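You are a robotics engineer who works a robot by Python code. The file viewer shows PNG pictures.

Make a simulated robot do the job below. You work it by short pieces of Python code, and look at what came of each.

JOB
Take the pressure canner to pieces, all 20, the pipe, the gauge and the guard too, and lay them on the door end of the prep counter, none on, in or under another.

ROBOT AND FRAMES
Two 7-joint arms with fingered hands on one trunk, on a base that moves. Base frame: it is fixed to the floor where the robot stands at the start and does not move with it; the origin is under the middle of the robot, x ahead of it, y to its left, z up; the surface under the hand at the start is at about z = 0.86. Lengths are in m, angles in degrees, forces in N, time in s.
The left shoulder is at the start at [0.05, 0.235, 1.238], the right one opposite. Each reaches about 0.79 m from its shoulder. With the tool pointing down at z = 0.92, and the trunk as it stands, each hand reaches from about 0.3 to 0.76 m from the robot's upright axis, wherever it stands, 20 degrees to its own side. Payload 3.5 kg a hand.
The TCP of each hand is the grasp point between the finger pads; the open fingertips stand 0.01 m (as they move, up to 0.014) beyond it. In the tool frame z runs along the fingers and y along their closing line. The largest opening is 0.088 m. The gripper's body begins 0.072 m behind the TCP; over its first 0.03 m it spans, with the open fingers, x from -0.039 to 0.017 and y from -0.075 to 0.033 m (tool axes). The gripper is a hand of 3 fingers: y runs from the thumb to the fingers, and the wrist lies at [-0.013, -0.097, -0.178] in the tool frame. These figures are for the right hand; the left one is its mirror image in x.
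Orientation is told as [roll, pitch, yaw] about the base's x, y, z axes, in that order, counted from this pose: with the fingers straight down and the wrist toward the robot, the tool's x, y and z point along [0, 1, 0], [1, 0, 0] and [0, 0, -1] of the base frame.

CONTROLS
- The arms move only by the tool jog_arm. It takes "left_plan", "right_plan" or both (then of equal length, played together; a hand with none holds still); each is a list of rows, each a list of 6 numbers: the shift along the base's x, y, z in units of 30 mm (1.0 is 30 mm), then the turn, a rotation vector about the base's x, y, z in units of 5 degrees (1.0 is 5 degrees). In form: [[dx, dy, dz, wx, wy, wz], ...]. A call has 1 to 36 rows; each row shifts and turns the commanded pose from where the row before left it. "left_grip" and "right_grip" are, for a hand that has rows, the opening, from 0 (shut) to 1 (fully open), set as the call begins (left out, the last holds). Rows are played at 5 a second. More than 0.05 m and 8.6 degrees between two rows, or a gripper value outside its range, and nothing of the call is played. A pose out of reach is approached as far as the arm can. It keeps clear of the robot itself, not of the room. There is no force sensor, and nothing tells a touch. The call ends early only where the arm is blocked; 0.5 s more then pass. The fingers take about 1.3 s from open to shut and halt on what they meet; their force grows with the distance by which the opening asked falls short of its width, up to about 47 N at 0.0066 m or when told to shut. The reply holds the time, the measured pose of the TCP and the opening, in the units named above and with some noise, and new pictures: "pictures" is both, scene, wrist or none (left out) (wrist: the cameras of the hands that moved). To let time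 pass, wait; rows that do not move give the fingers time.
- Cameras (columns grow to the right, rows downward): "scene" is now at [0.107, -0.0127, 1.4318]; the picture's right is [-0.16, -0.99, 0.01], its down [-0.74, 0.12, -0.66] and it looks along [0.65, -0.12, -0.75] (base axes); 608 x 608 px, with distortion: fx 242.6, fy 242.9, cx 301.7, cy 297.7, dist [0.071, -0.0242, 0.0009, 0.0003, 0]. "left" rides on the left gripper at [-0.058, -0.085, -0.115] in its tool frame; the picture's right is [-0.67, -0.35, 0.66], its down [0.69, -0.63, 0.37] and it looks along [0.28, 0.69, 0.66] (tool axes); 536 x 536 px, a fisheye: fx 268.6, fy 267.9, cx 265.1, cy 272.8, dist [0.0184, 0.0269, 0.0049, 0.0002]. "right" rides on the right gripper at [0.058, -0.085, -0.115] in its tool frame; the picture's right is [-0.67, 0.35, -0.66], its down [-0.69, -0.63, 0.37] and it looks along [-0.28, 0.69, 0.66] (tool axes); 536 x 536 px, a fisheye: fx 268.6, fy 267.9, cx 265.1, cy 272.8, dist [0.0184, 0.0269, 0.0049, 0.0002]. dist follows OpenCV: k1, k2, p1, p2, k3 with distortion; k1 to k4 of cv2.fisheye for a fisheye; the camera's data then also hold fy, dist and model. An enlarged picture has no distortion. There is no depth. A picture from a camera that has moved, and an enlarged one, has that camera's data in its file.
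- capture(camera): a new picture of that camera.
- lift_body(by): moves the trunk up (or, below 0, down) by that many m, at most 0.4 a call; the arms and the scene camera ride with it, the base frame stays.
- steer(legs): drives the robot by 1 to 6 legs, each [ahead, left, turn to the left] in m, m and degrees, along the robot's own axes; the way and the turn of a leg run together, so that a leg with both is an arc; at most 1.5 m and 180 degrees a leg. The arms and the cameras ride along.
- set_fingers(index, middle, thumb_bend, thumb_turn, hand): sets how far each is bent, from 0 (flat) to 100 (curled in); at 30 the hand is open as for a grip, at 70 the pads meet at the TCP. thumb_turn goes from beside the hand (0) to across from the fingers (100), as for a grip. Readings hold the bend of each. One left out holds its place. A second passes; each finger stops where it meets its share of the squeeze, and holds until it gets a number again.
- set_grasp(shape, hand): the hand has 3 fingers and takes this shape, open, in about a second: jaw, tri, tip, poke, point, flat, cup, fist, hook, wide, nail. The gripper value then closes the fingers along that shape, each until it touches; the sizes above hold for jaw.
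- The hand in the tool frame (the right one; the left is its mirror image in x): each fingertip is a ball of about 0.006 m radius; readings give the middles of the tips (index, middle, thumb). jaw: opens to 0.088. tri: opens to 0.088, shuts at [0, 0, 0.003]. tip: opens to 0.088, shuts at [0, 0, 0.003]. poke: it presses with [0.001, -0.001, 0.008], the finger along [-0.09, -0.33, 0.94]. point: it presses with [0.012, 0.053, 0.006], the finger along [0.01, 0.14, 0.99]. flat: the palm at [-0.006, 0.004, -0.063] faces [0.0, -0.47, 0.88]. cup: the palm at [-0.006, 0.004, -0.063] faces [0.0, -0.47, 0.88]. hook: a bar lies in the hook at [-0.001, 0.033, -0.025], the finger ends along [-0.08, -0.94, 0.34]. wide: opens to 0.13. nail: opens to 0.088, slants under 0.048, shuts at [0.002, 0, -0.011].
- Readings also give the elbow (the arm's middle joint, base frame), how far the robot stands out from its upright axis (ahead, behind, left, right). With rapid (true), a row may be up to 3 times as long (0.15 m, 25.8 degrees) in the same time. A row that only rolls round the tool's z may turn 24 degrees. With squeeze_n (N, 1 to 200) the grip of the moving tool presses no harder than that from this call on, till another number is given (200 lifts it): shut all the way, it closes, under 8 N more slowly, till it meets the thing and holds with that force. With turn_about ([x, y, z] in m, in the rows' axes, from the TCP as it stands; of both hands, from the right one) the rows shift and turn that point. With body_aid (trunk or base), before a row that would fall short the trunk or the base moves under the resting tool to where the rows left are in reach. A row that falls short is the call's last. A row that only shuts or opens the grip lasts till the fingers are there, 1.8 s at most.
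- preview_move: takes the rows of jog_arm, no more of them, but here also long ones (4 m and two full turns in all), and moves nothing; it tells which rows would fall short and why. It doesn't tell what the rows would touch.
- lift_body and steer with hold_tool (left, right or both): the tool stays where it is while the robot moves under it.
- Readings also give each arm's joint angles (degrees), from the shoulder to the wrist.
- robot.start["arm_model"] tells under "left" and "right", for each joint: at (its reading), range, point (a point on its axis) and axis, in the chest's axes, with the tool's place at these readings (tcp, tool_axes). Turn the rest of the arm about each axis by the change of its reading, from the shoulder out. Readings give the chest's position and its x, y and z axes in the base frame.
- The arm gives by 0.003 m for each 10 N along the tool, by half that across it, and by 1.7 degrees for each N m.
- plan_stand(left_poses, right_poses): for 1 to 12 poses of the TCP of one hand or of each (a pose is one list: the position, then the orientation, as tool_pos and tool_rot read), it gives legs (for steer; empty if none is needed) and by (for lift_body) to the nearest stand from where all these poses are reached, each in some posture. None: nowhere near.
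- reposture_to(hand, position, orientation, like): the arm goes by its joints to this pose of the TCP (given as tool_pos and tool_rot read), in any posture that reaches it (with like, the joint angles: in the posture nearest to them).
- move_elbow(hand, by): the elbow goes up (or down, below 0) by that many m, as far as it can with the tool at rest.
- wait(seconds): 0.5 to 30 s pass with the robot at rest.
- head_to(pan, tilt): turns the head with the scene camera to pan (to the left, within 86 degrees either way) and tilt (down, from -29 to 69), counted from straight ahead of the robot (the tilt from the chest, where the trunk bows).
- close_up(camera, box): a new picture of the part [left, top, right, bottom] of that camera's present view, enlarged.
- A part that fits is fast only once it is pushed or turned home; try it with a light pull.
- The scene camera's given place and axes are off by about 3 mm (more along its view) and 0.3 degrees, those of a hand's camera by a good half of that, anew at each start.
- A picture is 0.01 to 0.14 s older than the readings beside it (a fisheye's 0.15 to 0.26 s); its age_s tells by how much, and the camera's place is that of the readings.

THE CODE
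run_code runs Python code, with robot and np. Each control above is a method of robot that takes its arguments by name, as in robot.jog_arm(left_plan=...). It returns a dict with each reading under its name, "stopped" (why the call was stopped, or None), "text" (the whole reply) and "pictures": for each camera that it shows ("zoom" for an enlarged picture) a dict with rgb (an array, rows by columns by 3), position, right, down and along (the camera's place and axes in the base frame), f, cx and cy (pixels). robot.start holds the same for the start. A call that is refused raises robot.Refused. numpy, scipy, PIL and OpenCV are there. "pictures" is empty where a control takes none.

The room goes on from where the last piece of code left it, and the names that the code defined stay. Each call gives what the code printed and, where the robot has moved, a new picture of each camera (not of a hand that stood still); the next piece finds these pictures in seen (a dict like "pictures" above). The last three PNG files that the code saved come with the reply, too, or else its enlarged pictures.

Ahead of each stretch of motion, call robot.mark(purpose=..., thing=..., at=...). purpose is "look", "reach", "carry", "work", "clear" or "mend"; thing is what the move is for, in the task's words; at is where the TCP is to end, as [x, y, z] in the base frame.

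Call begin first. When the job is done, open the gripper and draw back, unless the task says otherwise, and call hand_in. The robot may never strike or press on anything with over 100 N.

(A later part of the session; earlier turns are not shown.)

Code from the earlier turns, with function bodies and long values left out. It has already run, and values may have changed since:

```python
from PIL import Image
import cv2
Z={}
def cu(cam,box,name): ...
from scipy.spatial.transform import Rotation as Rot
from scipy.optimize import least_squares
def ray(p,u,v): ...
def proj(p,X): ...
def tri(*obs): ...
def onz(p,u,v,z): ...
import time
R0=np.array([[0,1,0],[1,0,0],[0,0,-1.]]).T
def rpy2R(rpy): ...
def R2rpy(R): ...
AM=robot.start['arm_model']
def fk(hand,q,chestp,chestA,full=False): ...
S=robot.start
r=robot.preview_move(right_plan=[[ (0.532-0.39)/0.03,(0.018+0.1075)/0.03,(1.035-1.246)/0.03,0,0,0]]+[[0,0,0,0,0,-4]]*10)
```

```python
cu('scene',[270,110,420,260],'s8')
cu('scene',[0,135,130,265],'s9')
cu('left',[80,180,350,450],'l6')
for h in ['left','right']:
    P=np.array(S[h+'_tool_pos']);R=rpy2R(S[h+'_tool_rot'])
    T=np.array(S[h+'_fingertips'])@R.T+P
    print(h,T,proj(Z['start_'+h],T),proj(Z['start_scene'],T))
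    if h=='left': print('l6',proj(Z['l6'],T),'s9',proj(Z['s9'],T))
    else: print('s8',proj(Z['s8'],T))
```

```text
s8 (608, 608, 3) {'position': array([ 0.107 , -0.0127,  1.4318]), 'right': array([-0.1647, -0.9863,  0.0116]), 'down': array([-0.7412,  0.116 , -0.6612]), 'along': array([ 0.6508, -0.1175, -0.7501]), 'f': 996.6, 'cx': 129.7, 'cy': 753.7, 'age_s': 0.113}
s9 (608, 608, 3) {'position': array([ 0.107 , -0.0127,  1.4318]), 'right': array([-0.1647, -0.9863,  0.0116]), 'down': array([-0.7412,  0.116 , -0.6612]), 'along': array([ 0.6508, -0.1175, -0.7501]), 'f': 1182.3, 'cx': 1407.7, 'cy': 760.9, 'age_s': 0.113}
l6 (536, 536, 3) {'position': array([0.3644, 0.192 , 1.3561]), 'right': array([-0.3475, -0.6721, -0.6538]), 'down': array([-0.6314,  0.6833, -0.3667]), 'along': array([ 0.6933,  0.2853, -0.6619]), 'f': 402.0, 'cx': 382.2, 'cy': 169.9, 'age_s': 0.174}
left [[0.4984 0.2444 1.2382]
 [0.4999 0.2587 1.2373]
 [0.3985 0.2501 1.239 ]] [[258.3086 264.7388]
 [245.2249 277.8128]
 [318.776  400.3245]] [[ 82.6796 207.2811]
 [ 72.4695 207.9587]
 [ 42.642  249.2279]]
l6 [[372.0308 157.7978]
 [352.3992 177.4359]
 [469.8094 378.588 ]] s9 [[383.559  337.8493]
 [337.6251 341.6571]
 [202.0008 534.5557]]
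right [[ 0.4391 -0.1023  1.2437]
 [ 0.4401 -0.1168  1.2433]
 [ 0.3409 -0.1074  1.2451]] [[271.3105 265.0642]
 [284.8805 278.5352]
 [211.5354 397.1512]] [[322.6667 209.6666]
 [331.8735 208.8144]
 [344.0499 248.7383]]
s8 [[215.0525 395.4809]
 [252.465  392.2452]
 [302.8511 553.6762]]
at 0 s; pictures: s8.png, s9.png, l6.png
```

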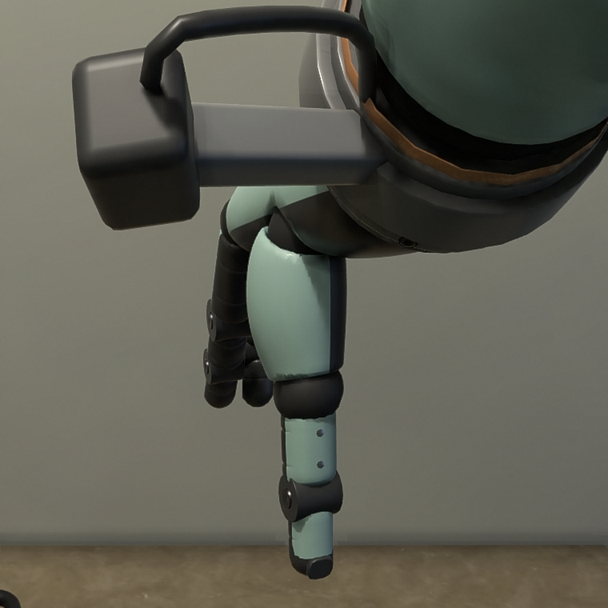

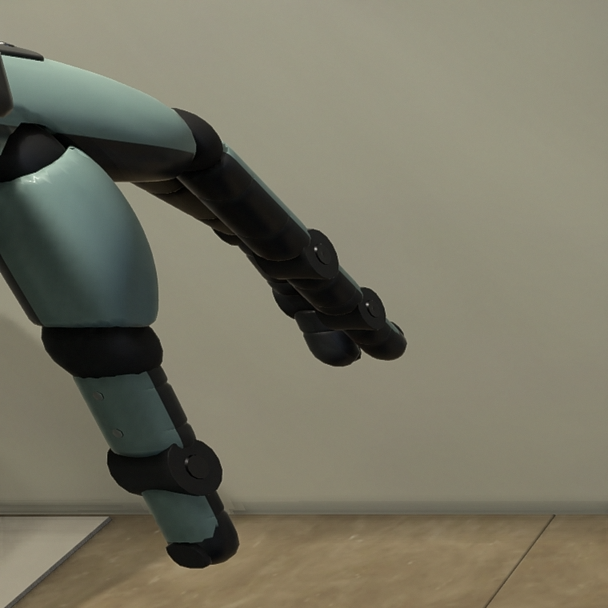

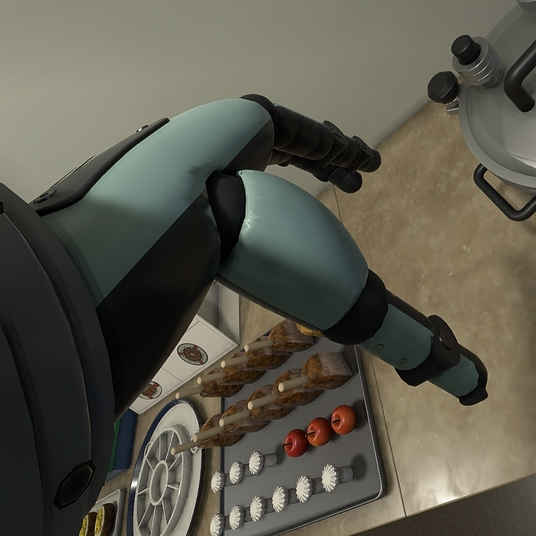

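```python
def rodr(a,t):
    K=np.array([[0,-a[2],a[1]],[a[2],0,-a[0]],[-a[1],a[0],0]]);return np.eye(3)+np.sin(t)*K+(1-np.cos(t))*K@K
MM={h:dict(ax=[np.array(a)/np.linalg.norm(a) for a in AM[h]['axis']],pt=[np.array(a) for a in AM[h]['point']],at=np.array(AM[h]['at']),rg=np.array(AM[h]['range']),tcp=np.array(AM[h]['tcp']),R=np.array(AM[h]['tool_axes']).T) for h in AM}
def fk(hand,q,chestp,chestA,full=False):
    m=MM[hand];Rc=np.eye(3);tc=np.zeros(3);pts=[];axs=[]
    for i in range(7):
        a=m['ax'][i];p=m['pt'][i]
        pts.append(Rc@p+tc);axs.append(Rc@a)
        Ri=rodr(a,np.radians(q[i]-m['at'][i]))
        tc=tc+Rc@(p-Ri@p);Rc=Rc@Ri
    C=np.array(chestA).T
    P=C@(Rc@m['tcp']+tc)+chestp;R=C@Rc@m['R']
    if full: return P,R,np.array(pts)@C.T+chestp,np.array(axs)@C.T
    return P,R
def rvec(R): return cv2.Rodrigues(R)[0][:,0]
def ik(hand,q0,P,R,cp,cA,it=30,marg=3,ns=0.0):
    q=np.array(q0,float);rg=MM[hand]['rg'];lo=rg[:,0]+marg;hi=rg[:,1]-marg
    for k in range(it):
        p,r,pts,axs=fk(hand,q,cp,cA,True)
        e=np.r_[P-p,0.2*rvec(R@r.T)]
        if np.linalg.norm(e)<3e-4 and (k>0 or ns==0): return q,True
        J=np.vstack([np.cross(axs,p-pts).T,0.2*axs.T])
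        w=np.ones(7)
        for _ in range(3):
            Jw=J*w;dq=np.degrees(w*(Jw.T@np.linalg.solve(Jw@Jw.T+1e-5*np.eye(6),e)))
            bad=((q+dq<lo)&(dq<0)&(q<=lo+1e-6))|((q+dq>hi)&(dq>0)&(q>=hi-1e-6))
            if not (bad&(w>0)).any(): break
            w[bad]=0
        s=np.abs(dq).max()
        if s>15: dq*=15/s
        q=np.clip(q+dq,lo,hi)
    return q,False
def chest_for(x,y,hd,dz=0,dx=0,pitch=3.85):
    Rz=Rot.from_euler('z',hd,degrees=True).as_matrix()
    return Rz@np.array([-0.005+dx,0,1.225+dz])+[x,y,0],(Rz@Rot.from_euler('y',pitch,degrees=True).as_matrix()).T
def yawrange(P,cp,cA,q0,y0):
    q,ok=ik('right',q0,P,rpy2R([0,0,y0]),cp,cA,80)
    if not ok: return None
    out=[]
    for s in(-1,1):
        qq=q.copy();y=y0
        while abs(y-y0)<300:
            q2,ok=ik('right',qq,P,rpy2R([0,0,y+s*10]),cp,cA,12)
            if not ok or np.abs(q2-qq).max()>35:break
            qq=q2;y+=s*10
        out.append(y)
    return out,q.round(0)
T={'kNL':[.517,.194,1.035],'kNR':[.532,.018,1.035],'kFR':[.743,.035,1.035],'kFL':[.724,.211,1.035],'pipe':[.685,.169,1.04],'gauge':[.696,.075,1.065],'guard':[.569,.156,1.05]}
qA=np.array([60,50,-50,80,-120,90,-110.]);qB=np.array([60,50,-50,80,20,-90,30.])
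for st in [(0,0,45,0),(0,0,45,-0.1),(0.02,0,60,0),(0.07,0,80,0),(0.09,0.18,-8,0)]:
    cp,cA=chest_for(*st);print(st)
    sh=cp+np.array(cA).T@MM['right']['pt'][1]
    for k,P in T.items():
        P=np.array(P);y0=round(np.degrees(np.arctan2(*(P-sh)[1::-1]))/10)*10
        print('  ',k,round(np.linalg.norm((P-sh)[:2]),3),y0,yawrange(P,cp,cA,qA,y0),yawrange(P,cp,cA,qB,y0))
```

```text
(0, 0, 45, 0)
   kNL 0.45 50 ([-250, 70], array([  67.,   72.,  -63.,  117., -146.,   78., -140.])) ([-10, 170], array([  37.,   34.,   -9.,  115.,   76., -126.,   71.]))
   kNR 0.361 20 ([-280, 60], array([  52.,  102.,  -57.,  138., -150.,   81., -113.])) ([-10, 160], array([  16.,   35.,   14.,  136.,   93., -160.,  104.]))
   kFR 0.565 20 ([-90, 30], array([  56.,   84.,  -55.,   86., -132.,   67., -149.])) ([-90, 110], array([ 34.,  58.,  -2.,  84.,  70., -98.,  59.]))
   kFL 0.622 30 ([-40, 40], array([  73.,   59.,  -63.,   65., -137.,   71., -157.])) ([-40, 90], array([ 57.,  40., -15.,  65.,  59., -94.,  53.]))
   pipe 0.567 30 ([-70, 50], array([  69.,   70.,  -62.,   86., -140.,   74., -148.])) ([-70, 120], array([  46.,   43.,   -9.,   84.,   65., -106.,   62.]))
   gauge 0.534 20 ([-100, 40], array([  63.,   85.,  -59.,   96., -138.,   77., -143.])) ([-100, 130], array([  38.,   50.,    2.,   94.,   71., -118.,   71.]))
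   guard 0.464 40 ([-260, 60], array([  66.,   79.,  -61.,  114., -143.,   79., -140.])) ([-20, 160], array([  36.,   38.,   -3.,  112.,   77., -128.,   74.]))
(0, 0, 45, -0.1)
   kNL 0.45 50 ([-250, 70], array([  79.,   76.,  -59.,  115., -135.,   88., -150.])) ([-50, 150], array([  51.,   38.,   -7.,  114.,  101., -147.,   90.]))
   kNR 0.361 20 ([-280, 50], array([  66.,  108.,  -51.,  136., -133.,   89., -128.])) ([-10, 130], array([  27.,   69.,    8.,  134.,  119., -149.,  123.]))
   kFR 0.565 20 ([-80, 30], array([  69.,   88.,  -56.,   84., -129.,   80., -160.])) ([-50, 100], array([  46.,   59.,    2.,   83.,   79., -117.,   64.]))
   kFL 0.622 30 ([-30, 30], array([  84.,   61.,  -64.,   64., -134.,   81., -165.])) ([-30, 90], array([  67.,   41.,  -11.,   63.,   65., -108.,   55.]))
   pipe 0.567 30 ([-70, 40], array([  80.,   73.,  -62.,   84., -135.,   85., -158.])) ([-70, 120], array([  57.,   43.,   -4.,   83.,   74., -124.,   67.]))
   gauge 0.534 20 ([-100, 30], array([  77.,   87.,  -59.,   92., -134.,   89., -155.])) ([-70, 130], array([  51.,   50.,    6.,   91.,   83., -139.,   79.]))
   guard 0.464 40 ([-260, 60], array([  78.,   82.,  -58.,  111., -134.,   89., -150.])) ([-50, 140], array([  50.,   42.,   -2.,  110.,  101., -150.,   93.]))
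(0.02, 0, 60, 0)
   kNL 0.378 40 ([-260, 80], array([  57.,   94.,  -60.,  134., -152.,   84., -119.])) ([10, 180], array([  22.,   28.,   10.,  132.,   88., -161.,   99.]))
   kNR 0.298 20 None None
   kFR 0.506 10 ([-140, 40], array([  35.,  113.,  -55.,  103., -126.,   54., -119.])) ([-40, 140], array([   4.,   59.,   28.,  102.,   72., -113.,   77.]))
   kFL 0.553 30 ([-80, 50], array([  55.,   87.,  -56.,   90., -135.,   69., -142.])) ([-80, 130], array([  32.,   57.,    1.,   88.,   69., -104.,   66.]))
   pipe 0.499 30 ([-130, 50], array([  49.,   98.,  -54.,  105., -135.,   67., -133.])) ([-30, 160], array([  21.,   56.,   10.,  103.,   74., -114.,   73.]))
   gauge 0.471 20 ([-280, 40], array([  41.,  116.,  -54.,  112., -126.,   58., -124.])) ([-40, 140], array([  10.,   57.,   27.,  110.,   81., -125.,   79.]))
   guard 0.393 40 ([-260, 70], array([  48.,  106.,  -53.,  130., -139.,   68., -123.])) ([-10, 160], array([  16.,   44.,   17.,  128.,   89., -141.,   86.]))
(0.07, 0, 80, 0)
   kNL 0.277 40 None None
   kNR 0.223 0 None None
   kFR 0.435 0 ([-300, 0], array([  44.,  143.,  -94.,  123., -132.,   40.,  -86.])) ([-140, 130], array([  -4.,   33.,   70.,  122.,   73., -150.,   82.]))
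   kFL 0.461 30 ([-270, 60], array([  31.,  127.,  -64.,  115., -125.,   39., -105.])) ([-30, 150], array([  -8.,   55.,   41.,  113.,   77., -117.,   76.]))
   pipe 0.408 20 ([-280, 220], array([  32.,  135.,  -67.,  128., -134.,   46.,  -89.])) ([-20, 150], array([   7.,   32.,   52.,  127.,   82., -159.,   90.]))
   gauge 0.393 10 None ([-30, 130], array([ -13.,   41.,   63.,  131.,  100., -161.,  106.]))
   guard 0.298 30 None None
(0.09, 0.18, -8, 0)
   kNL 0.479 30 ([-270, 60], array([  87.,   31.,  -75.,  110., -150.,   82., -139.])) ([-10, 160], array([  47.,   -2.,  -31.,  108.,   65., -131.,   67.]))
   kNR 0.429 10 ([-290, 40], array([  77.,   58.,  -70.,  122., -152.,   85., -136.])) ([-40, 140], array([  39.,   15.,  -17.,  120.,   75., -140.,   76.]))
   kFR 0.64 10 ([-50, 10], array([  85.,   28.,  -67.,   56., -134.,   68., -168.])) ([-50, 50], array([ 71.,  14., -25.,  56.,  58., -88.,  41.]))
   kFL 0.671 20 ([-10, 20], array([  94.,    5.,  -72.,   38., -126.,   63., -169.])) ([-10, 40], array([ 83.,  -4., -30.,  37.,  53., -78.,  39.]))
   pipe 0.619 20 ([-50, 30], array([  88.,   21.,  -70.,   67., -138.,   71., -159.])) ([-50, 80], array([ 69.,   3., -28.,  66.,  56., -97.,  49.]))
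   gauge 0.602 10 ([-70, 20], array([  87.,   33.,  -69.,   74., -139.,   76., -156.])) ([-70, 80], array([  67.,   11.,  -23.,   73.,   59., -106.,   55.]))
   guard 0.507 20 ([-120, 50], array([  88.,   34.,  -73.,  103., -148.,   83., -140.])) ([-30, 160], array([  52.,    1.,  -26.,  102.,   63., -129.,   69.]))
at 0 s; pictures: none, as the robot has not moved
```

```python
p0=np.array(S['right_tool_pos'])
for z in (1.035,0.87):
  for x in (0.6,0.7,0.74,0.78,0.82,0.86,0.9,0.94):
    r=robot.preview_move(right_plan=[list((np.array([x,-0.235,z])-p0)/0.03)+[0,0,0]])
    print(x,z,r['text'].split('\n')[0][:260])
```

```text
0.6 1.035 every row is in reach
0.7 1.035 every row is in reach
0.74 1.035 right hand would fall short: row 1 (row 1: joint 7 at its end (1 is at the shoulder); short by 0.019 m and 0.0 degrees; the last pose is in reach with the trunk moved by -0.05 m; with body_aid the robot looks for a place from which the rows are in reach)
0.78 1.035 right hand would fall short: row 1 (row 1: joint 7 at its end (1 is at the shoulder); short by 0.065 m and 0.0 degrees; the last pose is in reach with the trunk moved by -0.2 m; with body_aid the robot looks for a place from which the rows are in reach)
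0.82 1.035 right hand would fall short: row 1 (row 1: joint 7 at its end (1 is at the shoulder); short by 0.109 m and 0.0 degrees; no clear posture reaches the last pose from here; it does with the base 0.1 m ahead and 0.0 to the left and the trunk moved by -0.15; with b
0.86 1.035 right hand would fall short: row 1 (row 1: joint 7 at its end (1 is at the shoulder); short by 0.154 m and 0.0 degrees; no clear posture reaches the last pose from here; it does with the base 0.2 m ahead and 0.0 to the left; with body_aid the robot looks for a
0.9 1.035 right hand would fall short: row 1 (row 1: joint 7 at its end (1 is at the shoulder); short by 0.196 m and 0.0 degrees; no clear posture reaches the last pose from here; it does with the base 0.2 m ahead and 0.0 to the left and the trunk moved by -0.15; with b
0.94 1.035 right hand would fall short: row 1 (row 1: joint 7 at its end (1 is at the shoulder); short by 0.239 m and 0.0 degrees; no clear posture reaches the last pose from here; it does with the base 0.3 m ahead and 0.0 to the left; with body_aid the robot looks for a
0.6 0.87 every row is in reach
0.7 0.87 every row is in reach
0.74 0.87 right hand would fall short: row 1 (row 1: joint 7 at its end (1 is at the shoulder); short by 0.042 m and 0.0 degrees; the last pose is in reach with the trunk moved by -0.15 m; with body_aid the robot looks for a place from which the rows are in reach)
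0.78 0.87 right hand would fall short: row 1 (row 1: joint 7 at its end (1 is at the shoulder); short by 0.087 m and 0.0 degrees; the last pose is in reach with the trunk moved by -0.25 m; with body_aid the robot looks for a place from which the rows are in reach)
0.82 0.87 right hand would fall short: row 1 (row 1: joint 7 at its end (1 is at the shoulder); short by 0.131 m and 0.0 degrees; the last pose is in reach with the trunk moved by -0.25 m; with body_aid the robot looks for a place from which the rows are in reach)
0.86 0.87 right hand would fall short: row 1 (row 1: joint 7 at its end (1 is at the shoulder); short by 0.175 m and 0.0 degrees; no clear posture reaches the last pose from here; it does with the base 0.1 m ahead and 0.0 to the left and the trunk moved by -0.3; with bo
0.9 0.87 right hand would fall short: row 1 (row 1: joint 7 at its end (1 is at the shoulder); short by 0.218 m and 0.0 degrees; no clear posture reaches the last pose from here; it does with the base 0.1 m ahead and 0.0 to the left and the trunk moved by -0.3; with bo
0.94 0.87 right hand would fall short: row 1 (row 1: joint 7 at its end (1 is at the shoulder); short by 0.261 m and 0.0 degrees; no clear posture reaches the last pose from here; it does with the base 0.2 m ahead and 0.0 to the left and the trunk moved by -0.15; with b
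at 0 s; pictures: scene
```

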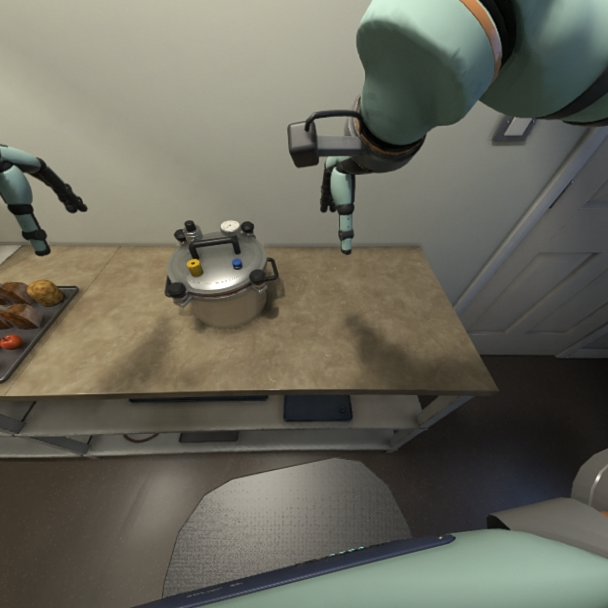

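```python
C0=np.array([0.254,-0.503]);EA=np.array([0.153,0.988]);ED=np.array([0.988,-0.153])
def ctr(a,d): return C0+a*EA+d*ED
qA2=np.array([30,100,-40,90,-120,70,-110.])
for st in [(0,0,40,0),(0.01,0.0,50,0),(0.01,0.05,55,0)]:
    cp,cA=chest_for(*st);print(st)
    sh=cp+np.array(cA).T@MM['right']['pt'][1]
    TT=dict(T)
    for a in (0.12,0.3,0.45):
        for d in (0.08,0.25,0.43): TT[(a,d)]=list(ctr(a,d))+[0.87]
    for k,P in TT.items():
        P=np.array(P);y0=round(np.degrees(np.arctan2(*(P-sh)[1::-1]))/10)*10
        print('  ',k,P[:2].round(2),round(np.linalg.norm((P-sh)[:2]),3),y0,yawrange(P,cp,cA,qA2,y0-20))
```

```text
(0, 0, 40, 0)
   kNL [0.52 0.19] 0.471 50 ([-270, 70], array([  72.,   59.,  -64.,  112., -160.,   99., -131.]))
   kNR [0.53 0.02] 0.379 30 ([-290, 60], array([  50.,   86.,  -48.,  133., -161.,  103., -120.]))
   kFR [0.74 0.04] 0.582 20 ([-80, 30], array([  62.,   70.,  -53.,   80., -154.,   88., -139.]))
   kFL [0.72 0.21] 0.642 30 ([-20, 40], array([  77.,   44.,  -58.,   54., -156.,   85., -146.]))
   pipe [0.68 0.17] 0.586 30 ([-60, 40], array([  71.,   55.,  -58.,   78., -159.,   93., -140.]))
   gauge [0.7  0.08] 0.552 20 ([-90, 40], array([  67.,   69.,  -55.,   89., -158.,  100., -136.]))
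   guard [0.57 0.16] 0.484 40 ([-280, 60], array([  69.,   64.,  -58.,  109., -161.,  102., -133.]))
   (0.12, 0.08) [ 0.35 -0.4 ] 0.299 -60 None
   (0.12, 0.25) [ 0.52 -0.42] 0.431 -40 ([-360, -60], array([  -1.,  114.,  -68.,  112., -155.,   48.,  -37.]))
   (0.12, 0.43) [ 0.7  -0.45] 0.592 -30 ([-100, -20], array([   8.,   94.,  -52.,   65., -124.,   44.,  -98.]))
   (0.3, 0.08) [ 0.38 -0.22] 0.203 -20 None
   (0.3, 0.25) [ 0.55 -0.24] 0.371 -20 None
   (0.3, 0.43) [ 0.72 -0.27] 0.55 -10 ([-110, 10], array([  21.,   88.,  -50.,   79., -146.,   57., -102.]))
   (0.45, 0.08) [ 0.4  -0.07] 0.225 20 None
   (0.45, 0.25) [ 0.57 -0.1 ] 0.383 10 None
   (0.45, 0.43) [ 0.75 -0.12] 0.558 0 ([-90, 20], array([  38.,   74.,  -53.,   75., -156.,   70., -112.]))
(0.01, 0.0, 50, 0)
   kNL [0.52 0.19] 0.423 50 ([-270, 80], array([  64.,   74.,  -60.,  123., -161.,  101., -125.]))
   kNR [0.53 0.02] 0.335 20 ([-300, 60], array([  25.,   98.,  -27.,  141., -161.,  110., -107.]))
   kFR [0.74 0.04] 0.541 20 ([-100, 40], array([  46.,   89.,  -46.,   93., -147.,   84., -130.]))
   kFL [0.72 0.21] 0.596 30 ([-50, 40], array([  67.,   63.,  -56.,   74., -157.,   91., -139.]))
   pipe [0.68 0.17] 0.54 30 ([-90, 50], array([  61.,   73.,  -54.,   93., -157.,   96., -133.]))
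   gauge [0.7  0.08] 0.509 20 ([-130, 40], array([  53.,   87.,  -48.,  102., -153.,   98., -129.]))
   guard [0.57 0.16] 0.437 40 ([-280, 70], array([  57.,   79.,  -50.,  120., -160.,  104., -128.]))
   (0.12, 0.08) [ 0.35 -0.4 ] 0.315 -70 None
   (0.12, 0.25) [ 0.52 -0.42] 0.432 -50 ([-370, -70], array([   1.,  116.,  -87.,  112., -156.,   39.,  -14.]))
   (0.12, 0.43) [ 0.7  -0.45] 0.584 -40 ([-110, 30], array([  -2.,  102.,  -67.,   68., -106.,   32.,  -80.]))
   (0.3, 0.08) [ 0.38 -0.22] 0.191 -30 None
   (0.3, 0.25) [ 0.55 -0.24] 0.352 -20 None
   (0.3, 0.43) [ 0.72 -0.27] 0.528 -20 ([-130, 80], array([   5.,  100.,  -53.,   86., -138.,   51.,  -78.]))
   (0.45, 0.08) [ 0.4  -0.07] 0.184 10 None
   (0.45, 0.25) [ 0.57 -0.1 ] 0.348 0 None
   (0.45, 0.43) [ 0.75 -0.12] 0.526 0 ([-110, 20], array([  21.,   89.,  -51.,   86., -150.,   62.,  -97.]))
(0.01, 0.05, 55, 0)
   kNL [0.52 0.19] 0.37 40 ([-280, 80], array([  55.,   88.,  -55.,  135., -161.,  105., -114.]))
   kNR [0.53 0.02] 0.307 10 None
   kFR [0.74 0.04] 0.518 10 ([-130, 30], array([  32.,  105.,  -44.,   99., -137.,   76., -114.]))
   kFL [0.72 0.21] 0.554 30 ([-80, 40], array([  54.,   80.,  -50.,   89., -151.,   88., -134.]))
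   pipe [0.68 0.17] 0.5 20 ([-130, 50], array([  50.,   88.,  -49.,  103., -155.,   98., -122.]))
   gauge [0.7  0.08] 0.479 10 ([-310, 40], array([  38.,  104.,  -42.,  109., -144.,   91., -114.]))
   guard [0.57 0.16] 0.391 30 ([-290, 60], array([  43.,   95.,  -41.,  130., -156.,  104., -115.]))
   (0.12, 0.08) [ 0.35 -0.4 ] 0.376 -70 None
   (0.12, 0.25) [ 0.52 -0.42] 0.479 -50 None
   (0.12, 0.43) [ 0.7  -0.45] 0.62 -40 ([-100, -30], array([  -7.,   98.,  -81.,   56.,  -61.,   17., -107.]))
   (0.3, 0.08) [ 0.38 -0.22] 0.231 -50 None
   (0.3, 0.25) [ 0.55 -0.24] 0.376 -30 None
   (0.3, 0.43) [ 0.72 -0.27] 0.545 -30 ([-120, -20], array([  -2.,  105.,  -61.,   81., -124.,   40.,  -69.]))
   (0.45, 0.08) [ 0.4  -0.07] 0.173 -10 None
   (0.45, 0.25) [ 0.57 -0.1 ] 0.343 -10 None
   (0.45, 0.43) [ 0.75 -0.12] 0.523 -10 ([-120, 90], array([   8.,   99.,  -51.,   87., -142.,   54.,  -82.]))
at 0 s; pictures: none, as the robot has not moved
```

```python
def circ(c,r,z,n=60):
    t=np.linspace(0,2*np.pi,n);return np.stack([c[0]+r*np.cos(t),c[1]+r*np.sin(t),np.full(n,z)],1)
def overlay(p,circs,name=None,pts=(),gain=1.0,scale=1):
    if isinstance(p,str): p=Z[p]
    im=np.clip(p['rgb'].astype(float)*gain,0,255).astype(np.uint8)
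    if scale!=1: im=cv2.resize(im,None,fx=scale,fy=scale,interpolation=cv2.INTER_CUBIC)
    im=im.copy()
    cols=[(255,0,0),(0,255,0),(0,200,255),(255,0,255),(255,255,0),(255,128,0)]
    for i,(c,r,z) in enumerate(circs):
        for u in proj(p,circ(c,r,z)): 
            if np.all(np.abs(u)<5000): cv2.circle(im,(int(round((u[0]+.5)*scale-.5)),int(round((u[1]+.5)*scale-.5))),1,cols[i%6],-1)
    for X in pts:
        u=proj(p,X)[0]
        if np.all(np.abs(u)<5000): cv2.drawMarker(im,(int(round((u[0]+.5)*scale-.5)),int(round((u[1]+.5)*scale-.5))),(0,255,0),cv2.MARKER_CROSS,10,1)
    if name: Image.fromarray(im).save(name+'.png')
    return im
def fitc(p,uvs,z):
    X=np.array([onz(p,u,v,z)[:2] for u,v in uvs])
    A=np.c_[2*X,np.ones(len(X))];s=np.linalg.lstsq(A,(X**2).sum(1),rcond=None)[0]
    r=np.sqrt(s[2]+s[0]**2+s[1]**2);return s[:2],r
def rz(p,c,uvs,z0=1.05):
    # radius and height of a circle about the vertical axis through c
    def f(x): return [np.linalg.norm(onz(p,u,v,x[1])[:2]-c[:2])-x[0] for u,v in uvs]
    s=least_squares(f,[0.015,z0]);return s.x.round(4),np.abs(s.fun).max().round(4)
def axis_from(p,u,v,z): return onz(p,u,v,z)[:2]
cw=axis_from('s1',256,119,1.0953)
print('stem top',rz('s1',cw,[(201,135),(314,113),(258,152),(258,91)],1.09))
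print('ring1 top',rz('s1',cw,[(182,210),(386,187),(275,252),(340,142)],1.07))
print('ring2 top',rz('s1',cw,[(199,262),(290,289),(397,228),(360,270)],1.07))
print('ring3 top',rz('s1',cw,[(215,302),(300,326),(409,262),(370,306)],1.06))
print('ring3 bot',rz('s1',cw,[(228,335),(260,354),(421,296),(395,328)],1.06))
print('ring hole',rz('s1',cw,[(219,205),(348,186),(285,229)],1.07))
cg=axis_from('s2',220,152,1.0737)
print('gauge top',rz('s2',cg,[(96,178),(348,150),(225,226),(230,89)],1.07))
print('gauge bot',rz('s2',cg,[(113,235),(357,212),(235,285),(160,275)],1.06))
cy=axis_from('s3',363,91,1.0629)
print('guard top',rz('s3',cy,[(293,103),(433,80),(362,137),(368,47)],1.06))
print('guard bot',rz('s3',cy,[(345,223),(475,193),(400,245),(450,230)],1.03))
cb=axis_from('s4',121,133,1.048)
print('plug top',rz('s4',cb,[(67,141),(174,130),(121,170),(121,98)],1.05))
print('plug bot',rz('s4',cb,[(76,175),(178,158),(128,194)],1.04))
print('seat bot',rz('s4',cb,[(82,195),(184,178),(130,221)],1.03))
ck=axis_from('s4',341,258,1.0446)
print('knob top',rz('s4',ck,[(279,262),(403,255),(341,301),(341,216)],1.04))
print('knob shoulder',rz('s4',ck,[(254,290),(436,272),(345,337),(300,330)],1.04))
print('knob bot',rz('s4',ck,[(260,325),(438,305),(350,372),(305,366)],1.03))
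print('eye top',rz('s4',ck,[(289,360),(428,345),(360,389)],1.02))
print('eye bot',rz('s4',ck,[(294,385),(430,370),(362,416)],1.02))
cc=np.array([0.629,0.114])
print('lid rim',rz('s0',cc,[(76,295),(503,255),(300,396),(200,398),(400,362),(290,139),(450,165),(100,230)],1.02))
print('pot bottom',rz('s0',cc,[(350,560),(250,538),(450,520),(495,460)],0.86))
print('handle',tri(('s0',196,250),('l0',125,316),('r0',313,248)),tri(('s0',375,226),('l0',225,212),('r0',415,340)))
print('handle top',tri(('s0',186,198),('l0',112,290),('r0',322,219)),tri(('s0',360,172),('l0',208,187),('r0',425,312)))
```

```text
stem top (array([0.0114, 1.0948]), np.float64(0.0004))
ring1 top (array([0.0205, 1.0775]), np.float64(0.0004))
ring2 top (array([0.0203, 1.0682]), np.float64(0.0004))
ring3 top (array([0.0203, 1.0594]), np.float64(0.0004))
ring3 bot (array([0.0207, 1.0519]), np.float64(0.0002))
ring hole (array([0.0128, 1.0776]), np.float64(0.0001))
gauge top (array([0.0268, 1.0727]), np.float64(0.0004))
gauge bot (array([0.0262, 1.058 ]), np.float64(0.0006))
guard top (array([0.0141, 1.0628]), np.float64(0.0004))
guard bot (array([0.0135, 1.0318]), np.float64(0.0003))
plug top (array([0.0118, 1.0479]), np.float64(0.0004))
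plug bot (array([0.0113, 1.0403]), np.float64(0.0003))
seat bot (array([0.0112, 1.0325]), np.float64(0.0002))
knob top (array([0.013 , 1.0446]), np.float64(0.0001))
knob shoulder (array([0.0191, 1.0404]), np.float64(0.0005))
knob bot (array([0.019 , 1.0298]), np.float64(0.0002))
eye top (array([0.0154, 1.0208]), np.float64(0.0006))
eye bot (array([0.0151, 1.0122]), np.float64(0.0004))
lid rim (array([0.1212, 1.0228]), np.float64(0.0046))
pot bottom (array([0.1021, 0.8467]), np.float64(0.0045))
handle (array([0.6302, 0.1664, 1.0318]), array([1.4438, 0.5055, 1.903 ])) (array([0.6374, 0.0639, 1.0325]), array([2.0815, 1.3904, 3.4409]))
handle top (array([0.6247, 0.1608, 1.0701]), array([1.5808, 0.6102, 1.0245])) (array([0.6355, 0.067 , 1.069 ]), array([2.1102, 2.8303, 2.0289]))
at 0 s; pictures: none, as the robot has not moved
```

```python
robot.mark(purpose='look',thing='room beside the robot',at=S['right_tool_pos'])
r=robot.head_to(pan=86,tilt=35)
print(r['text'])
```

```text
time_s: 2.1
left_tool_pos: [0.4494, 0.2499, 1.2398]
left_tool_rot: [-0.2, 0.1, 0.1]
left_opening: 0.0879
left_shape: jaw
left_bend: [30.0, 30.0, 30.0, 97.0]
left_fingertips: [[-0.0055, 0.0491, 0.0018], [0.0088, 0.0506, 0.0027], [0.0004, -0.0508, 0.001]]
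left_joint angles: [80.9, 79.9, -39.4, 118.3, 119.4, -113.8, 94.1]
left_elbow: [0.2128, 0.4861, 1.3022]
right_tool_pos: [0.3901, -0.1077, 1.2459]
right_tool_rot: [0.0, 0.2, 0.0]
right_opening: 0.0875
right_shape: jaw
right_bend: [30.0, 30.0, 30.0, 97.0]
right_fingertips: [[0.0052, 0.0492, 0.0024], [-0.0093, 0.0502, 0.0028], [0.0001, -0.049, 0.0012]]
right_joint angles: [110.3, 65.2, -63.3, 125.7, -130.7, 115.3, -132.8]
right_elbow: [0.2606, -0.4025, 1.3797]
trunk travel left (down, up): [-0.3, 0.155]
robot x, y, heading: [-0.0021, -0.0007, 0.1]
stands out: [0.513, 0.23, 0.553, 0.465]
chest position: [-0.0073, 0.0, 1.2252]
chest axes: [[0.9977, 0.0, -0.0671], [0.0, 1.0, -0.0005], [0.0671, 0.0005, 0.9977]]
head pan, tilt: [86.0, 35.1]
at 2 s; pictures: scene
```

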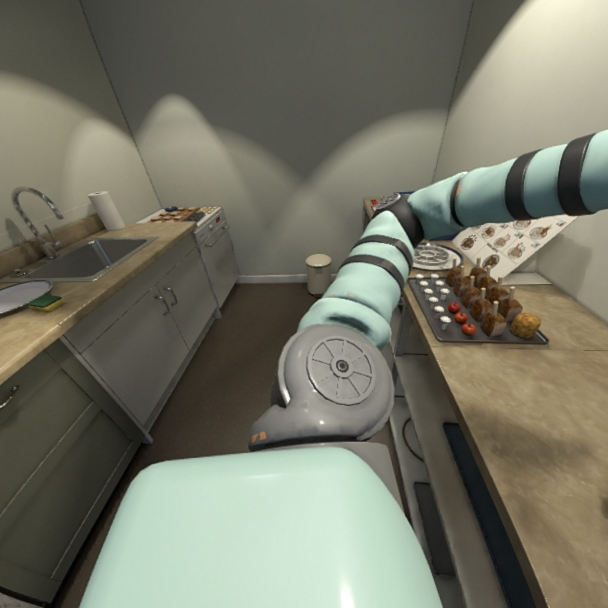

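```python
p=seen['scene'];Z['leftlook']=p
for uv in [(0,383),(60,335),(194,226)]: print(onz(p,*uv,0.9))
for uv in [(147,443),(217,318),(55,600)]: print('floor',onz(p,*uv,0.0))
rng=np.random.default_rng(0)
def multi(P,R,cp,cA,n=8,branch=1):
    out=[]
    for k in range(n):
        q0=np.array([rng.uniform(-30,90),rng.uniform(20,130),rng.uniform(-110,20),rng.uniform(50,120),rng.uniform(-160,-60) if branch>0 else rng.uniform(0,120),branch*rng.uniform(30,120),rng.uniform(-150,50)])
        q,ok=ik('right',q0,P,R,cp,cA,40)
        if ok and q[5]*branch>0: out.append(q);break
    return out
t=time.time()
for st in [(0.025,0.03,52,0,0),(0.025,0.03,52,-0.12,0.03)]:
    cp,cA=chest_for(*st);print(st)
    for a in (0.13,0.3,0.44):
        for d in (0.13,0.28,0.45):
            P=np.r_[ctr(a,d),0.87]
            print('  ',(a,d),P[:2].round(2),[y for y in range(-150,61,30) if multi(P,rpy2R([0,0,y]),cp,cA,5)])
    for k,P in T.items():
        P=np.array(P);sh=cp+np.array(cA).T@MM['right']['pt'][1];y0=round(np.degrees(np.arctan2(*(P-sh)[1::-1]))/10)*10
        print('  ',k,round(np.linalg.norm((P-sh)[:2]),3),y0,yawrange(P,cp,cA,qA,y0-20))
print(time.time()-t)
```

```text
[-0.8198  0.5959  0.9   ]
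[-0.7899  0.7846  0.9   ]
[-0.6544  1.8804  0.9   ]
floor [-0.9019  0.853   0.    ]
floor [-0.7471  1.9399  0.    ]
floor [-1.015   0.2774 -0.    ]
(0.025, 0.03, 52, 0, 0)
   (0.13, 0.13) [ 0.4  -0.39] [-150, -120, -60, -30, 0, 30, 60]
   (0.13, 0.28) [ 0.55 -0.42] [-150, -120, -90, -30, 0, 30, 60]
   (0.13, 0.45) [ 0.72 -0.44] [-90, -60, -30]
   (0.3, 0.13) [ 0.43 -0.23] [-150, -120, -90, 60]
   (0.3, 0.28) [ 0.58 -0.25] [-150, -120, -90, -60, 0, 60]
   (0.3, 0.45) [ 0.74 -0.28] [-120, -90, -60, -30, 0, 60]
   (0.44, 0.13) [ 0.45 -0.09] [-150, -120, -90, 60]
   (0.44, 0.28) [ 0.6  -0.11] [-150, -120, -90, -60, 30, 60]
   (0.44, 0.45) [ 0.77 -0.14] [-120, -90, -60, -30, 0, 30, 60]
   kNL 0.384 40 ([-280, 80], array([  72.,   81.,  -71.,  132., -161.,  106., -110.]))
   kNR 0.305 20 None
   kFR 0.513 10 ([-130, 40], array([  51.,   99.,  -59.,  100., -144.,   84., -115.]))
   kFL 0.56 30 ([-80, 50], array([  69.,   76.,  -67.,   87., -148.,   86., -129.]))
   pipe 0.505 30 ([-120, 50], array([  65.,   85.,  -64.,  103., -149.,   88., -123.]))
   gauge 0.478 20 ([-300, 40], array([  57.,  100.,  -59.,  110., -144.,   87., -119.]))
   guard 0.4 30 ([-290, 70], array([  69.,   89.,  -67.,  128., -156.,  104., -111.]))
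(0.025, 0.03, 52, -0.12, 0.03)
   (0.13, 0.13) [ 0.4  -0.39] [-150, -120, -90, 0, 30, 60]
   (0.13, 0.28) [ 0.55 -0.42] [-150, -120, -90, -60, -30, 60]
   (0.13, 0.45) [ 0.72 -0.44] [-120, -90, -60, -30]
   (0.3, 0.13) [ 0.43 -0.23] [-150]
   (0.3, 0.28) [ 0.58 -0.25] [-150, -120, -90, -60, 0, 30, 60]
   (0.3, 0.45) [ 0.74 -0.28] [-150, -120, -90, -60, -30, 0, 30, 60]
   (0.44, 0.13) [ 0.45 -0.09] [-150, -120]
   (0.44, 0.28) [ 0.6  -0.11] [-150, -120, -90, -60, -30, 0, 30, 60]
   (0.44, 0.45) [ 0.77 -0.14] [-150, -120, -90, -60, -30, 0, 30, 60]
   kNL 0.354 40 ([-280, 70], array([  87.,   89.,  -63.,  135., -146.,  118., -122.]))
   kNR 0.281 10 None
   kFR 0.491 10 ([-130, 30], array([  64.,  109.,  -58.,  104., -137.,   97., -130.]))
   kFL 0.532 30 ([-90, 40], array([  82.,   84.,  -66.,   93., -144.,  100., -140.]))
   pipe 0.478 30 ([-120, 40], array([  78.,   94.,  -62.,  108., -142.,  102., -136.]))
   gauge 0.454 20 ([-130, 30], array([  72.,  109.,  -57.,  112., -137.,  102., -136.]))
   guard 0.371 30 ([-280, 60], array([  85.,   97.,  -61.,  131., -144.,  118., -126.]))
6.929427862167358
at 2 s; pictures: none, as the robot has not moved
```

```python
robot.mark(purpose='reach',thing='pressure canner',at=[0.32,0.27,1.246])
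r=robot.head_to(pan=-55,tilt=42)
r=robot.steer(legs=[[0.018,0.03,52]])
print(r['text'])
ST=r
```

```text
time_s: 7.6
left_tool_pos: [0.0835, 0.54, 1.2404]
left_tool_rot: [-0.1, 0.2, 52.0]
left_opening: 0.0879
left_shape: jaw
left_bend: [30.0, 30.0, 30.0, 97.0]
left_fingertips: [[-0.0055, 0.0491, 0.0018], [0.0088, 0.0506, 0.0027], [0.0004, -0.0508, 0.001]]
left_joint angles: [80.9, 79.9, -39.4, 118.3, 119.4, -113.8, 94.1]
left_elbow: [-0.2495, 0.4975, 1.3008]
right_tool_pos: [0.3285, 0.2739, 1.2473]
right_tool_rot: [0.0, 0.2, 52.0]
right_opening: 0.0876
right_shape: jaw
right_bend: [30.0, 30.0, 30.0, 97.0]
right_fingertips: [[0.0052, 0.0492, 0.0024], [-0.0093, 0.0502, 0.0028], [0.0001, -0.049, 0.0012]]
right_joint angles: [110.3, 65.2, -63.3, 125.7, -130.7, 115.3, -132.8]
right_elbow: [0.4825, -0.0069, 1.3788]
trunk travel left (down, up): [-0.3, 0.155]
robot x, y, heading: [0.0026, 0.0308, 51.9]
stands out: [0.513, 0.262, 0.552, 0.467]
chest position: [-0.0019, 0.0268, 1.2246]
chest axes: [[0.6147, 0.7859, -0.0669], [-0.7877, 0.6161, 0.0003], [0.0414, 0.0526, 0.9978]]
head pan, tilt: [-54.9, 42.0]
at 8 s; pictures: scene, right, left
```

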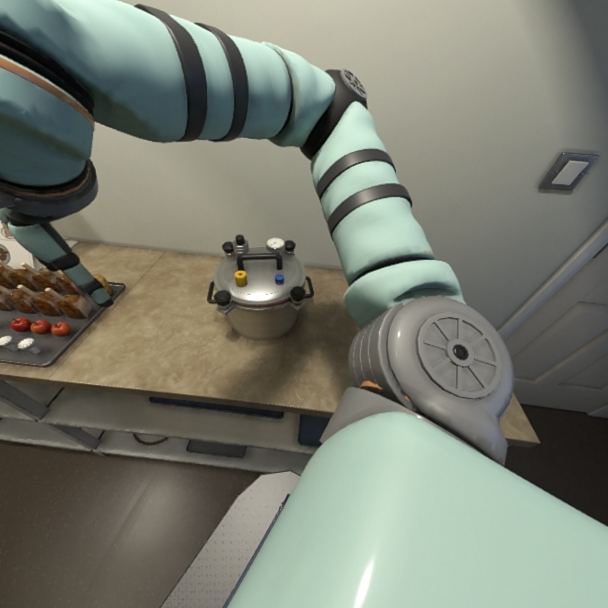

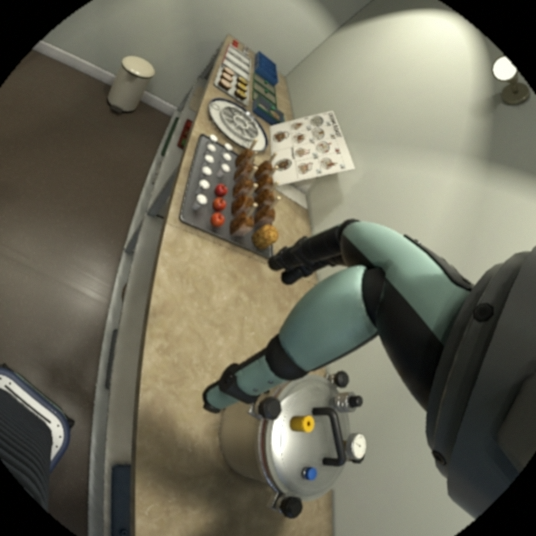

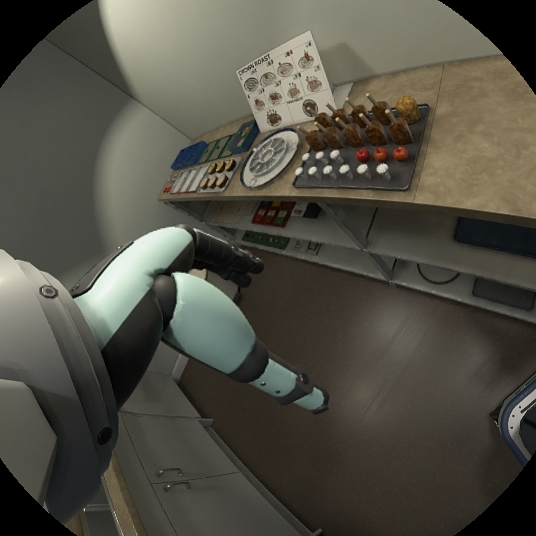

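```python
def zoom_at(cam,X,half,name,pic=None):
    p=pic if pic is not None else robot.capture(camera=cam)['pictures'][cam]
    u=proj(p,X)[0];n=p['rgb'].shape[0]
    l=int(round(min(max(u[0]-half,0),n-2*half)));t=int(round(min(max(u[1]-half,0),n-2*half)))
    q=robot.close_up(camera=cam,box=[l,t,l+2*half,t+2*half])['pictures']['zoom'];Z[name]=q
    Image.fromarray(q['rgb']).save(name+'.png');return q
K={'blue':[0.5769,0.0631,1.048],'yellow':[0.5692,0.1563,1.0629],'weight':[0.6854,0.1686,1.0953],'gauge':[0.696,0.0754,1.0737],'kNL':[0.5172,0.1941,1.0440],'kNR':[0.5322,0.0178,1.0446],'kFR':[0.7428,0.0354,1.0448],'kFL':[0.724,0.2115,1.0446]}
K={k:np.array(v) for k,v in K.items()}
zoom_at('scene',[0.63,0.114,1.04],55,'t0');zoom_at('right',[0.63,0.114,1.05],70,'t1')
overlay('t0',[],'t0',list(K.values()));overlay('t1',[],'t1',list(K.values()))
for k,v in K.items(): print(k,proj(Z['t0'],v)[0].round(1),proj(Z['t1'],v)[0].round(1))
```

```text
blue [403.5 359.4] [195.1 335.1]
yellow [186.8 341.9] [174.6 159.9]
weight [184.6 135.5] [306.6 102.1]
gauge [382.5 167.2] [323.3 247.6]
kNL [ 82.9 455.7] [ 85.4 109.3]
kNR [507.3 432.8] [156.8 478.9]
kFR [460.6 169. ] [332.1 284.3]
kFL [123.  181.7] [259.7  37.9]
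at 8 s; pictures: t0.png, t1.png
```

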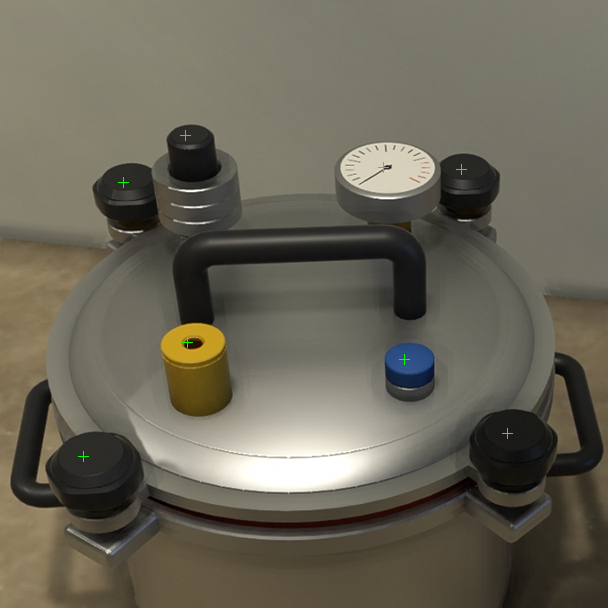

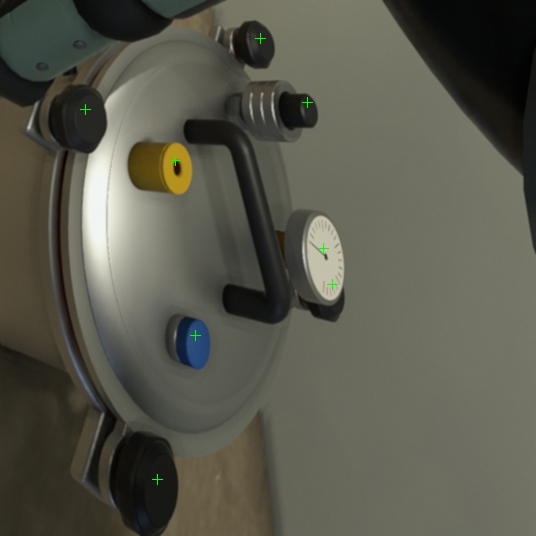

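```python
LOG=[]
CMD={'P':np.array(ST['right_tool_pos']),'R':rpy2R(ST['right_tool_rot'])}
def Ry(y): return rpy2R([0,0,y])
def status(r):
    print('t',r['time_s'],'stop',r['stopped'],'P',r['right_tool_pos'],r['right_tool_rot'],'open',r['right_opening'],'q',r['right_joint angles'],'elb',r['right_elbow'])
    print('   tips',r['right_fingertips'],'bend',r['right_bend'])
def make_rows(wps,v=0.045,w=8.0,rad=0.03,vend=0.012,P0=None,R0_=None):
    """wps: list of (P,R or None). Smooth rounded path, eased at both ends."""
    P=[np.array(CMD['P'] if P0 is None else P0,float)]+[np.array(a,float) for a,b in wps]
    Rs=[CMD['R'] if R0_ is None else R0_]
    for a,b in wps: Rs.append(Rs[-1] if b is None else (Ry(b) if np.isscalar(b) else b))
    D=[];DR=[]
    for i in range(len(P)-1):
        rv=Rot.from_matrix(Rs[i+1]@Rs[i].T).as_rotvec()
        n=max(2,int(max(np.linalg.norm(P[i+1]-P[i])/0.001,np.degrees(np.linalg.norm(rv))/(w/v*0.001))))
        for k in range(n): D.append(P[i]+(P[i+1]-P[i])*k/n);DR.append(Rot.from_matrix(Rot.from_rotvec(rv*k/n).as_matrix()@Rs[i]).as_quat())
    D.append(P[-1]);DR.append(Rot.from_matrix(Rs[-1]).as_quat());D=np.array(D);DR=np.array(DR)
    for i in range(1,len(DR)):
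        if DR[i]@DR[i-1]<0: DR[i]*=-1
    N=len(D);h=int(rad/0.001)
    D2=D.copy();Q2=DR.copy()
    for i in range(N):
        k=min(h,i,N-1-i)
        D2[i]=D[i-k:i+k+1].mean(0);Q2[i]=DR[i-k:i+k+1].mean(0)
    Q2=Rot.from_quat(Q2)
    ds=np.maximum(np.linalg.norm(np.diff(D2,axis=0),axis=1),np.degrees((Q2[1:]*Q2[:-1].inv()).magnitude())*v/w)
    s=np.r_[0,np.cumsum(ds)];L=s[-1]
    acc=0.018
    vel=np.minimum(v,np.minimum(np.sqrt(0.012**2+2*acc*s),np.sqrt(min(vend,v)**2*0.5+2*acc*0.6*(L-s))))
    tt=np.r_[0,np.cumsum(ds/(0.5*(vel[1:]+vel[:-1])))]
    n=max(1,int(np.ceil(tt[-1])));ti=np.linspace(0,tt[-1],n+1)
    idx=np.interp(ti,tt,np.arange(N))
    PP=np.stack([np.interp(idx,np.arange(N),D2[:,j]) for j in range(3)],1)
    qq=Q2.as_quat()
    for i in range(1,N):
        if qq[i]@qq[i-1]<0: qq[i]*=-1
    QQ=Rot.from_quat(np.stack([np.interp(idx,np.arange(N),qq[:,j]) for j in range(4)],1))
    rows=np.c_[np.diff(PP,axis=0)/0.03,np.degrees((QQ[1:]*QQ[:-1].inv()).as_rotvec())/5]
    return rows.tolist(),P[-1],Rs[-1]
def play(rows,grip=None,quiet=False,**kw):
    global ST
    a=dict(right_plan=[[float(x) for x in r] for r in rows],**kw)
    if grip is not None: a['right_grip']=float(grip)
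    r=robot.jog_arm(**a);ST=r;LOG.append(r)
    for row in rows:
        CMD['P']=CMD['P']+np.array(row[:3])*0.03;CMD['R']=Rot.from_rotvec(np.radians(np.array(row[3:])*5)).as_matrix()@CMD['R']
    if r['stopped']:
        print('STOPPED',r['stopped']);CMD['P']=np.array(r['right_tool_pos']);CMD['R']=rpy2R(r['right_tool_rot'])
    if not quiet: status(r)
    return r
def pv(rows): 
    t=robot.preview_move(right_plan=rows)['text'].split('\n')[0];return t
def go(wps,grip=None,check=True,quiet=False,v=0.045,w=8.0,rad=0.03,vend=0.012,**kw):
    rows,P,R=make_rows(wps,v,w,rad,vend)
    if check:
        t=pv(rows)
        if 'every row' not in t: raise RuntimeError(t)
    return play(rows,grip,quiet,**kw)
def G(o): return o/0.088
robot.mark(purpose='reach',thing='weight ring',at=[0.686,0.166,1.125])
r=go([([0.62,0.175,1.17],-45),([0.686,0.166,1.125],-60)],grip=G(0.056))
print(CMD['P'])
```

```text
t 12.2 stop None P [0.685, 0.1659, 1.125] [0.2, -0.3, -60.1] open 0.0563 q [105.2, 67.0, -105.9, 69.5, -141.2, 131.6, -99.7] elb [0.4971, -0.0165, 1.3418]
   tips [[0.0047, 0.0347, 0.0032], [-0.009, 0.0336, 0.0027], [0.0001, -0.0345, 0.0032]] bend [45.0, 45.0, 45.0, 99.0]
[0.686 0.166 1.125]
at 12 s; pictures: scene, right
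```

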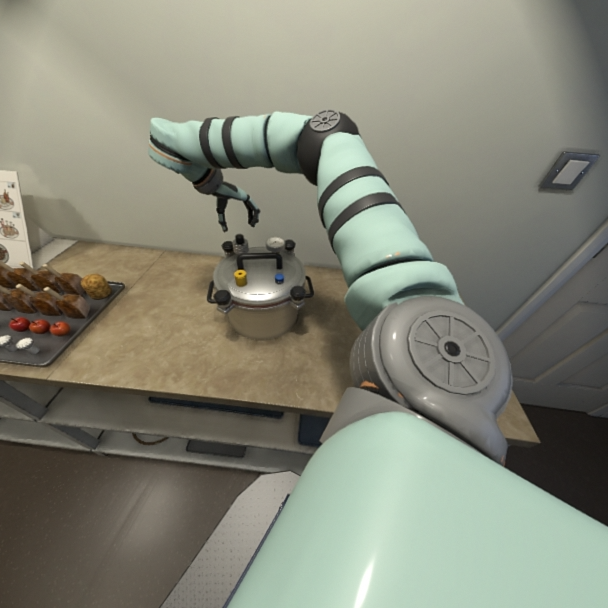

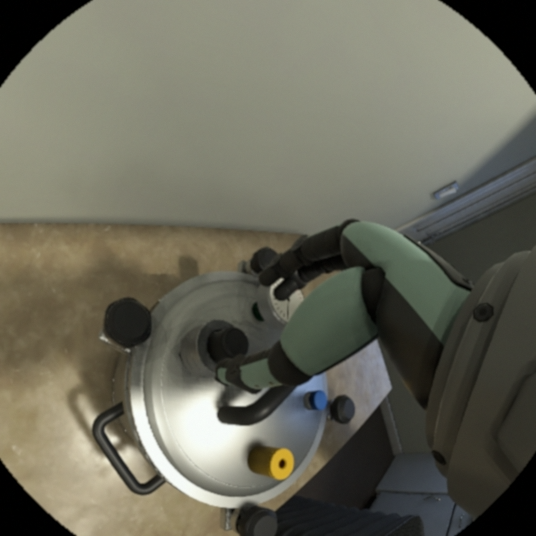

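```python
def tips(r=None):
    r=r or ST
    return np.array(r['right_fingertips'])@rpy2R(r['right_tool_rot']).T+np.array(r['right_tool_pos'])
zoom_at('scene',[0.686,0.166,1.10],30,'a0');zoom_at('right',[0.686,0.166,1.08],50,'a1');
q=robot.close_up(camera='right',box=[90,236,390,536])['pictures']['zoom'];Z['a2']=q
overlay('a0',[],'a0',list(tips())+[K['weight']]);overlay('a1',[],'a1',list(tips())+[K['weight']],gain=1.6);overlay('a2',[],'a2',list(K.values()),gain=1.3,scale=2)
print({k:v for k,v in Z['a1'].items() if k!='rgb'})
print(proj(Z['a0'],K['weight']),proj(Z['a1'],K['weight']),proj(Z['a0'],tips()))
for k,v in K.items(): print(k,proj(Z['a2'],v)[0]*2+.5)
```

```text
{'position': array([0.6921, 0.2693, 1.2407]), 'right': array([-0.4095, -0.6341,  0.6559]), 'down': array([-0.9066,  0.2029, -0.37  ]), 'along': array([ 0.1015, -0.7462, -0.6581]), 'f': 1274.4, 'cx': 547.3, 'cy': -63.2, 'age_s': 0.235}
[[298.3559 321.5725]] [[331.8142 232.2015]] [[416.1285 190.2714]
 [434.4598 212.7053]
 [162.999  260.3978]]
blue [762.3687 391.2865]
yellow [665.204  581.2905]
weight [547.625  232.9117]
gauge [675.8991 139.0598]
kNL [613.8496 861.5828]
kNR [839.1757 424.7911]
kFR [646.4932  54.4999]
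kFL [291.803  203.2021]
at 12 s; pictures: a0.png, a1.png, a2.png
```

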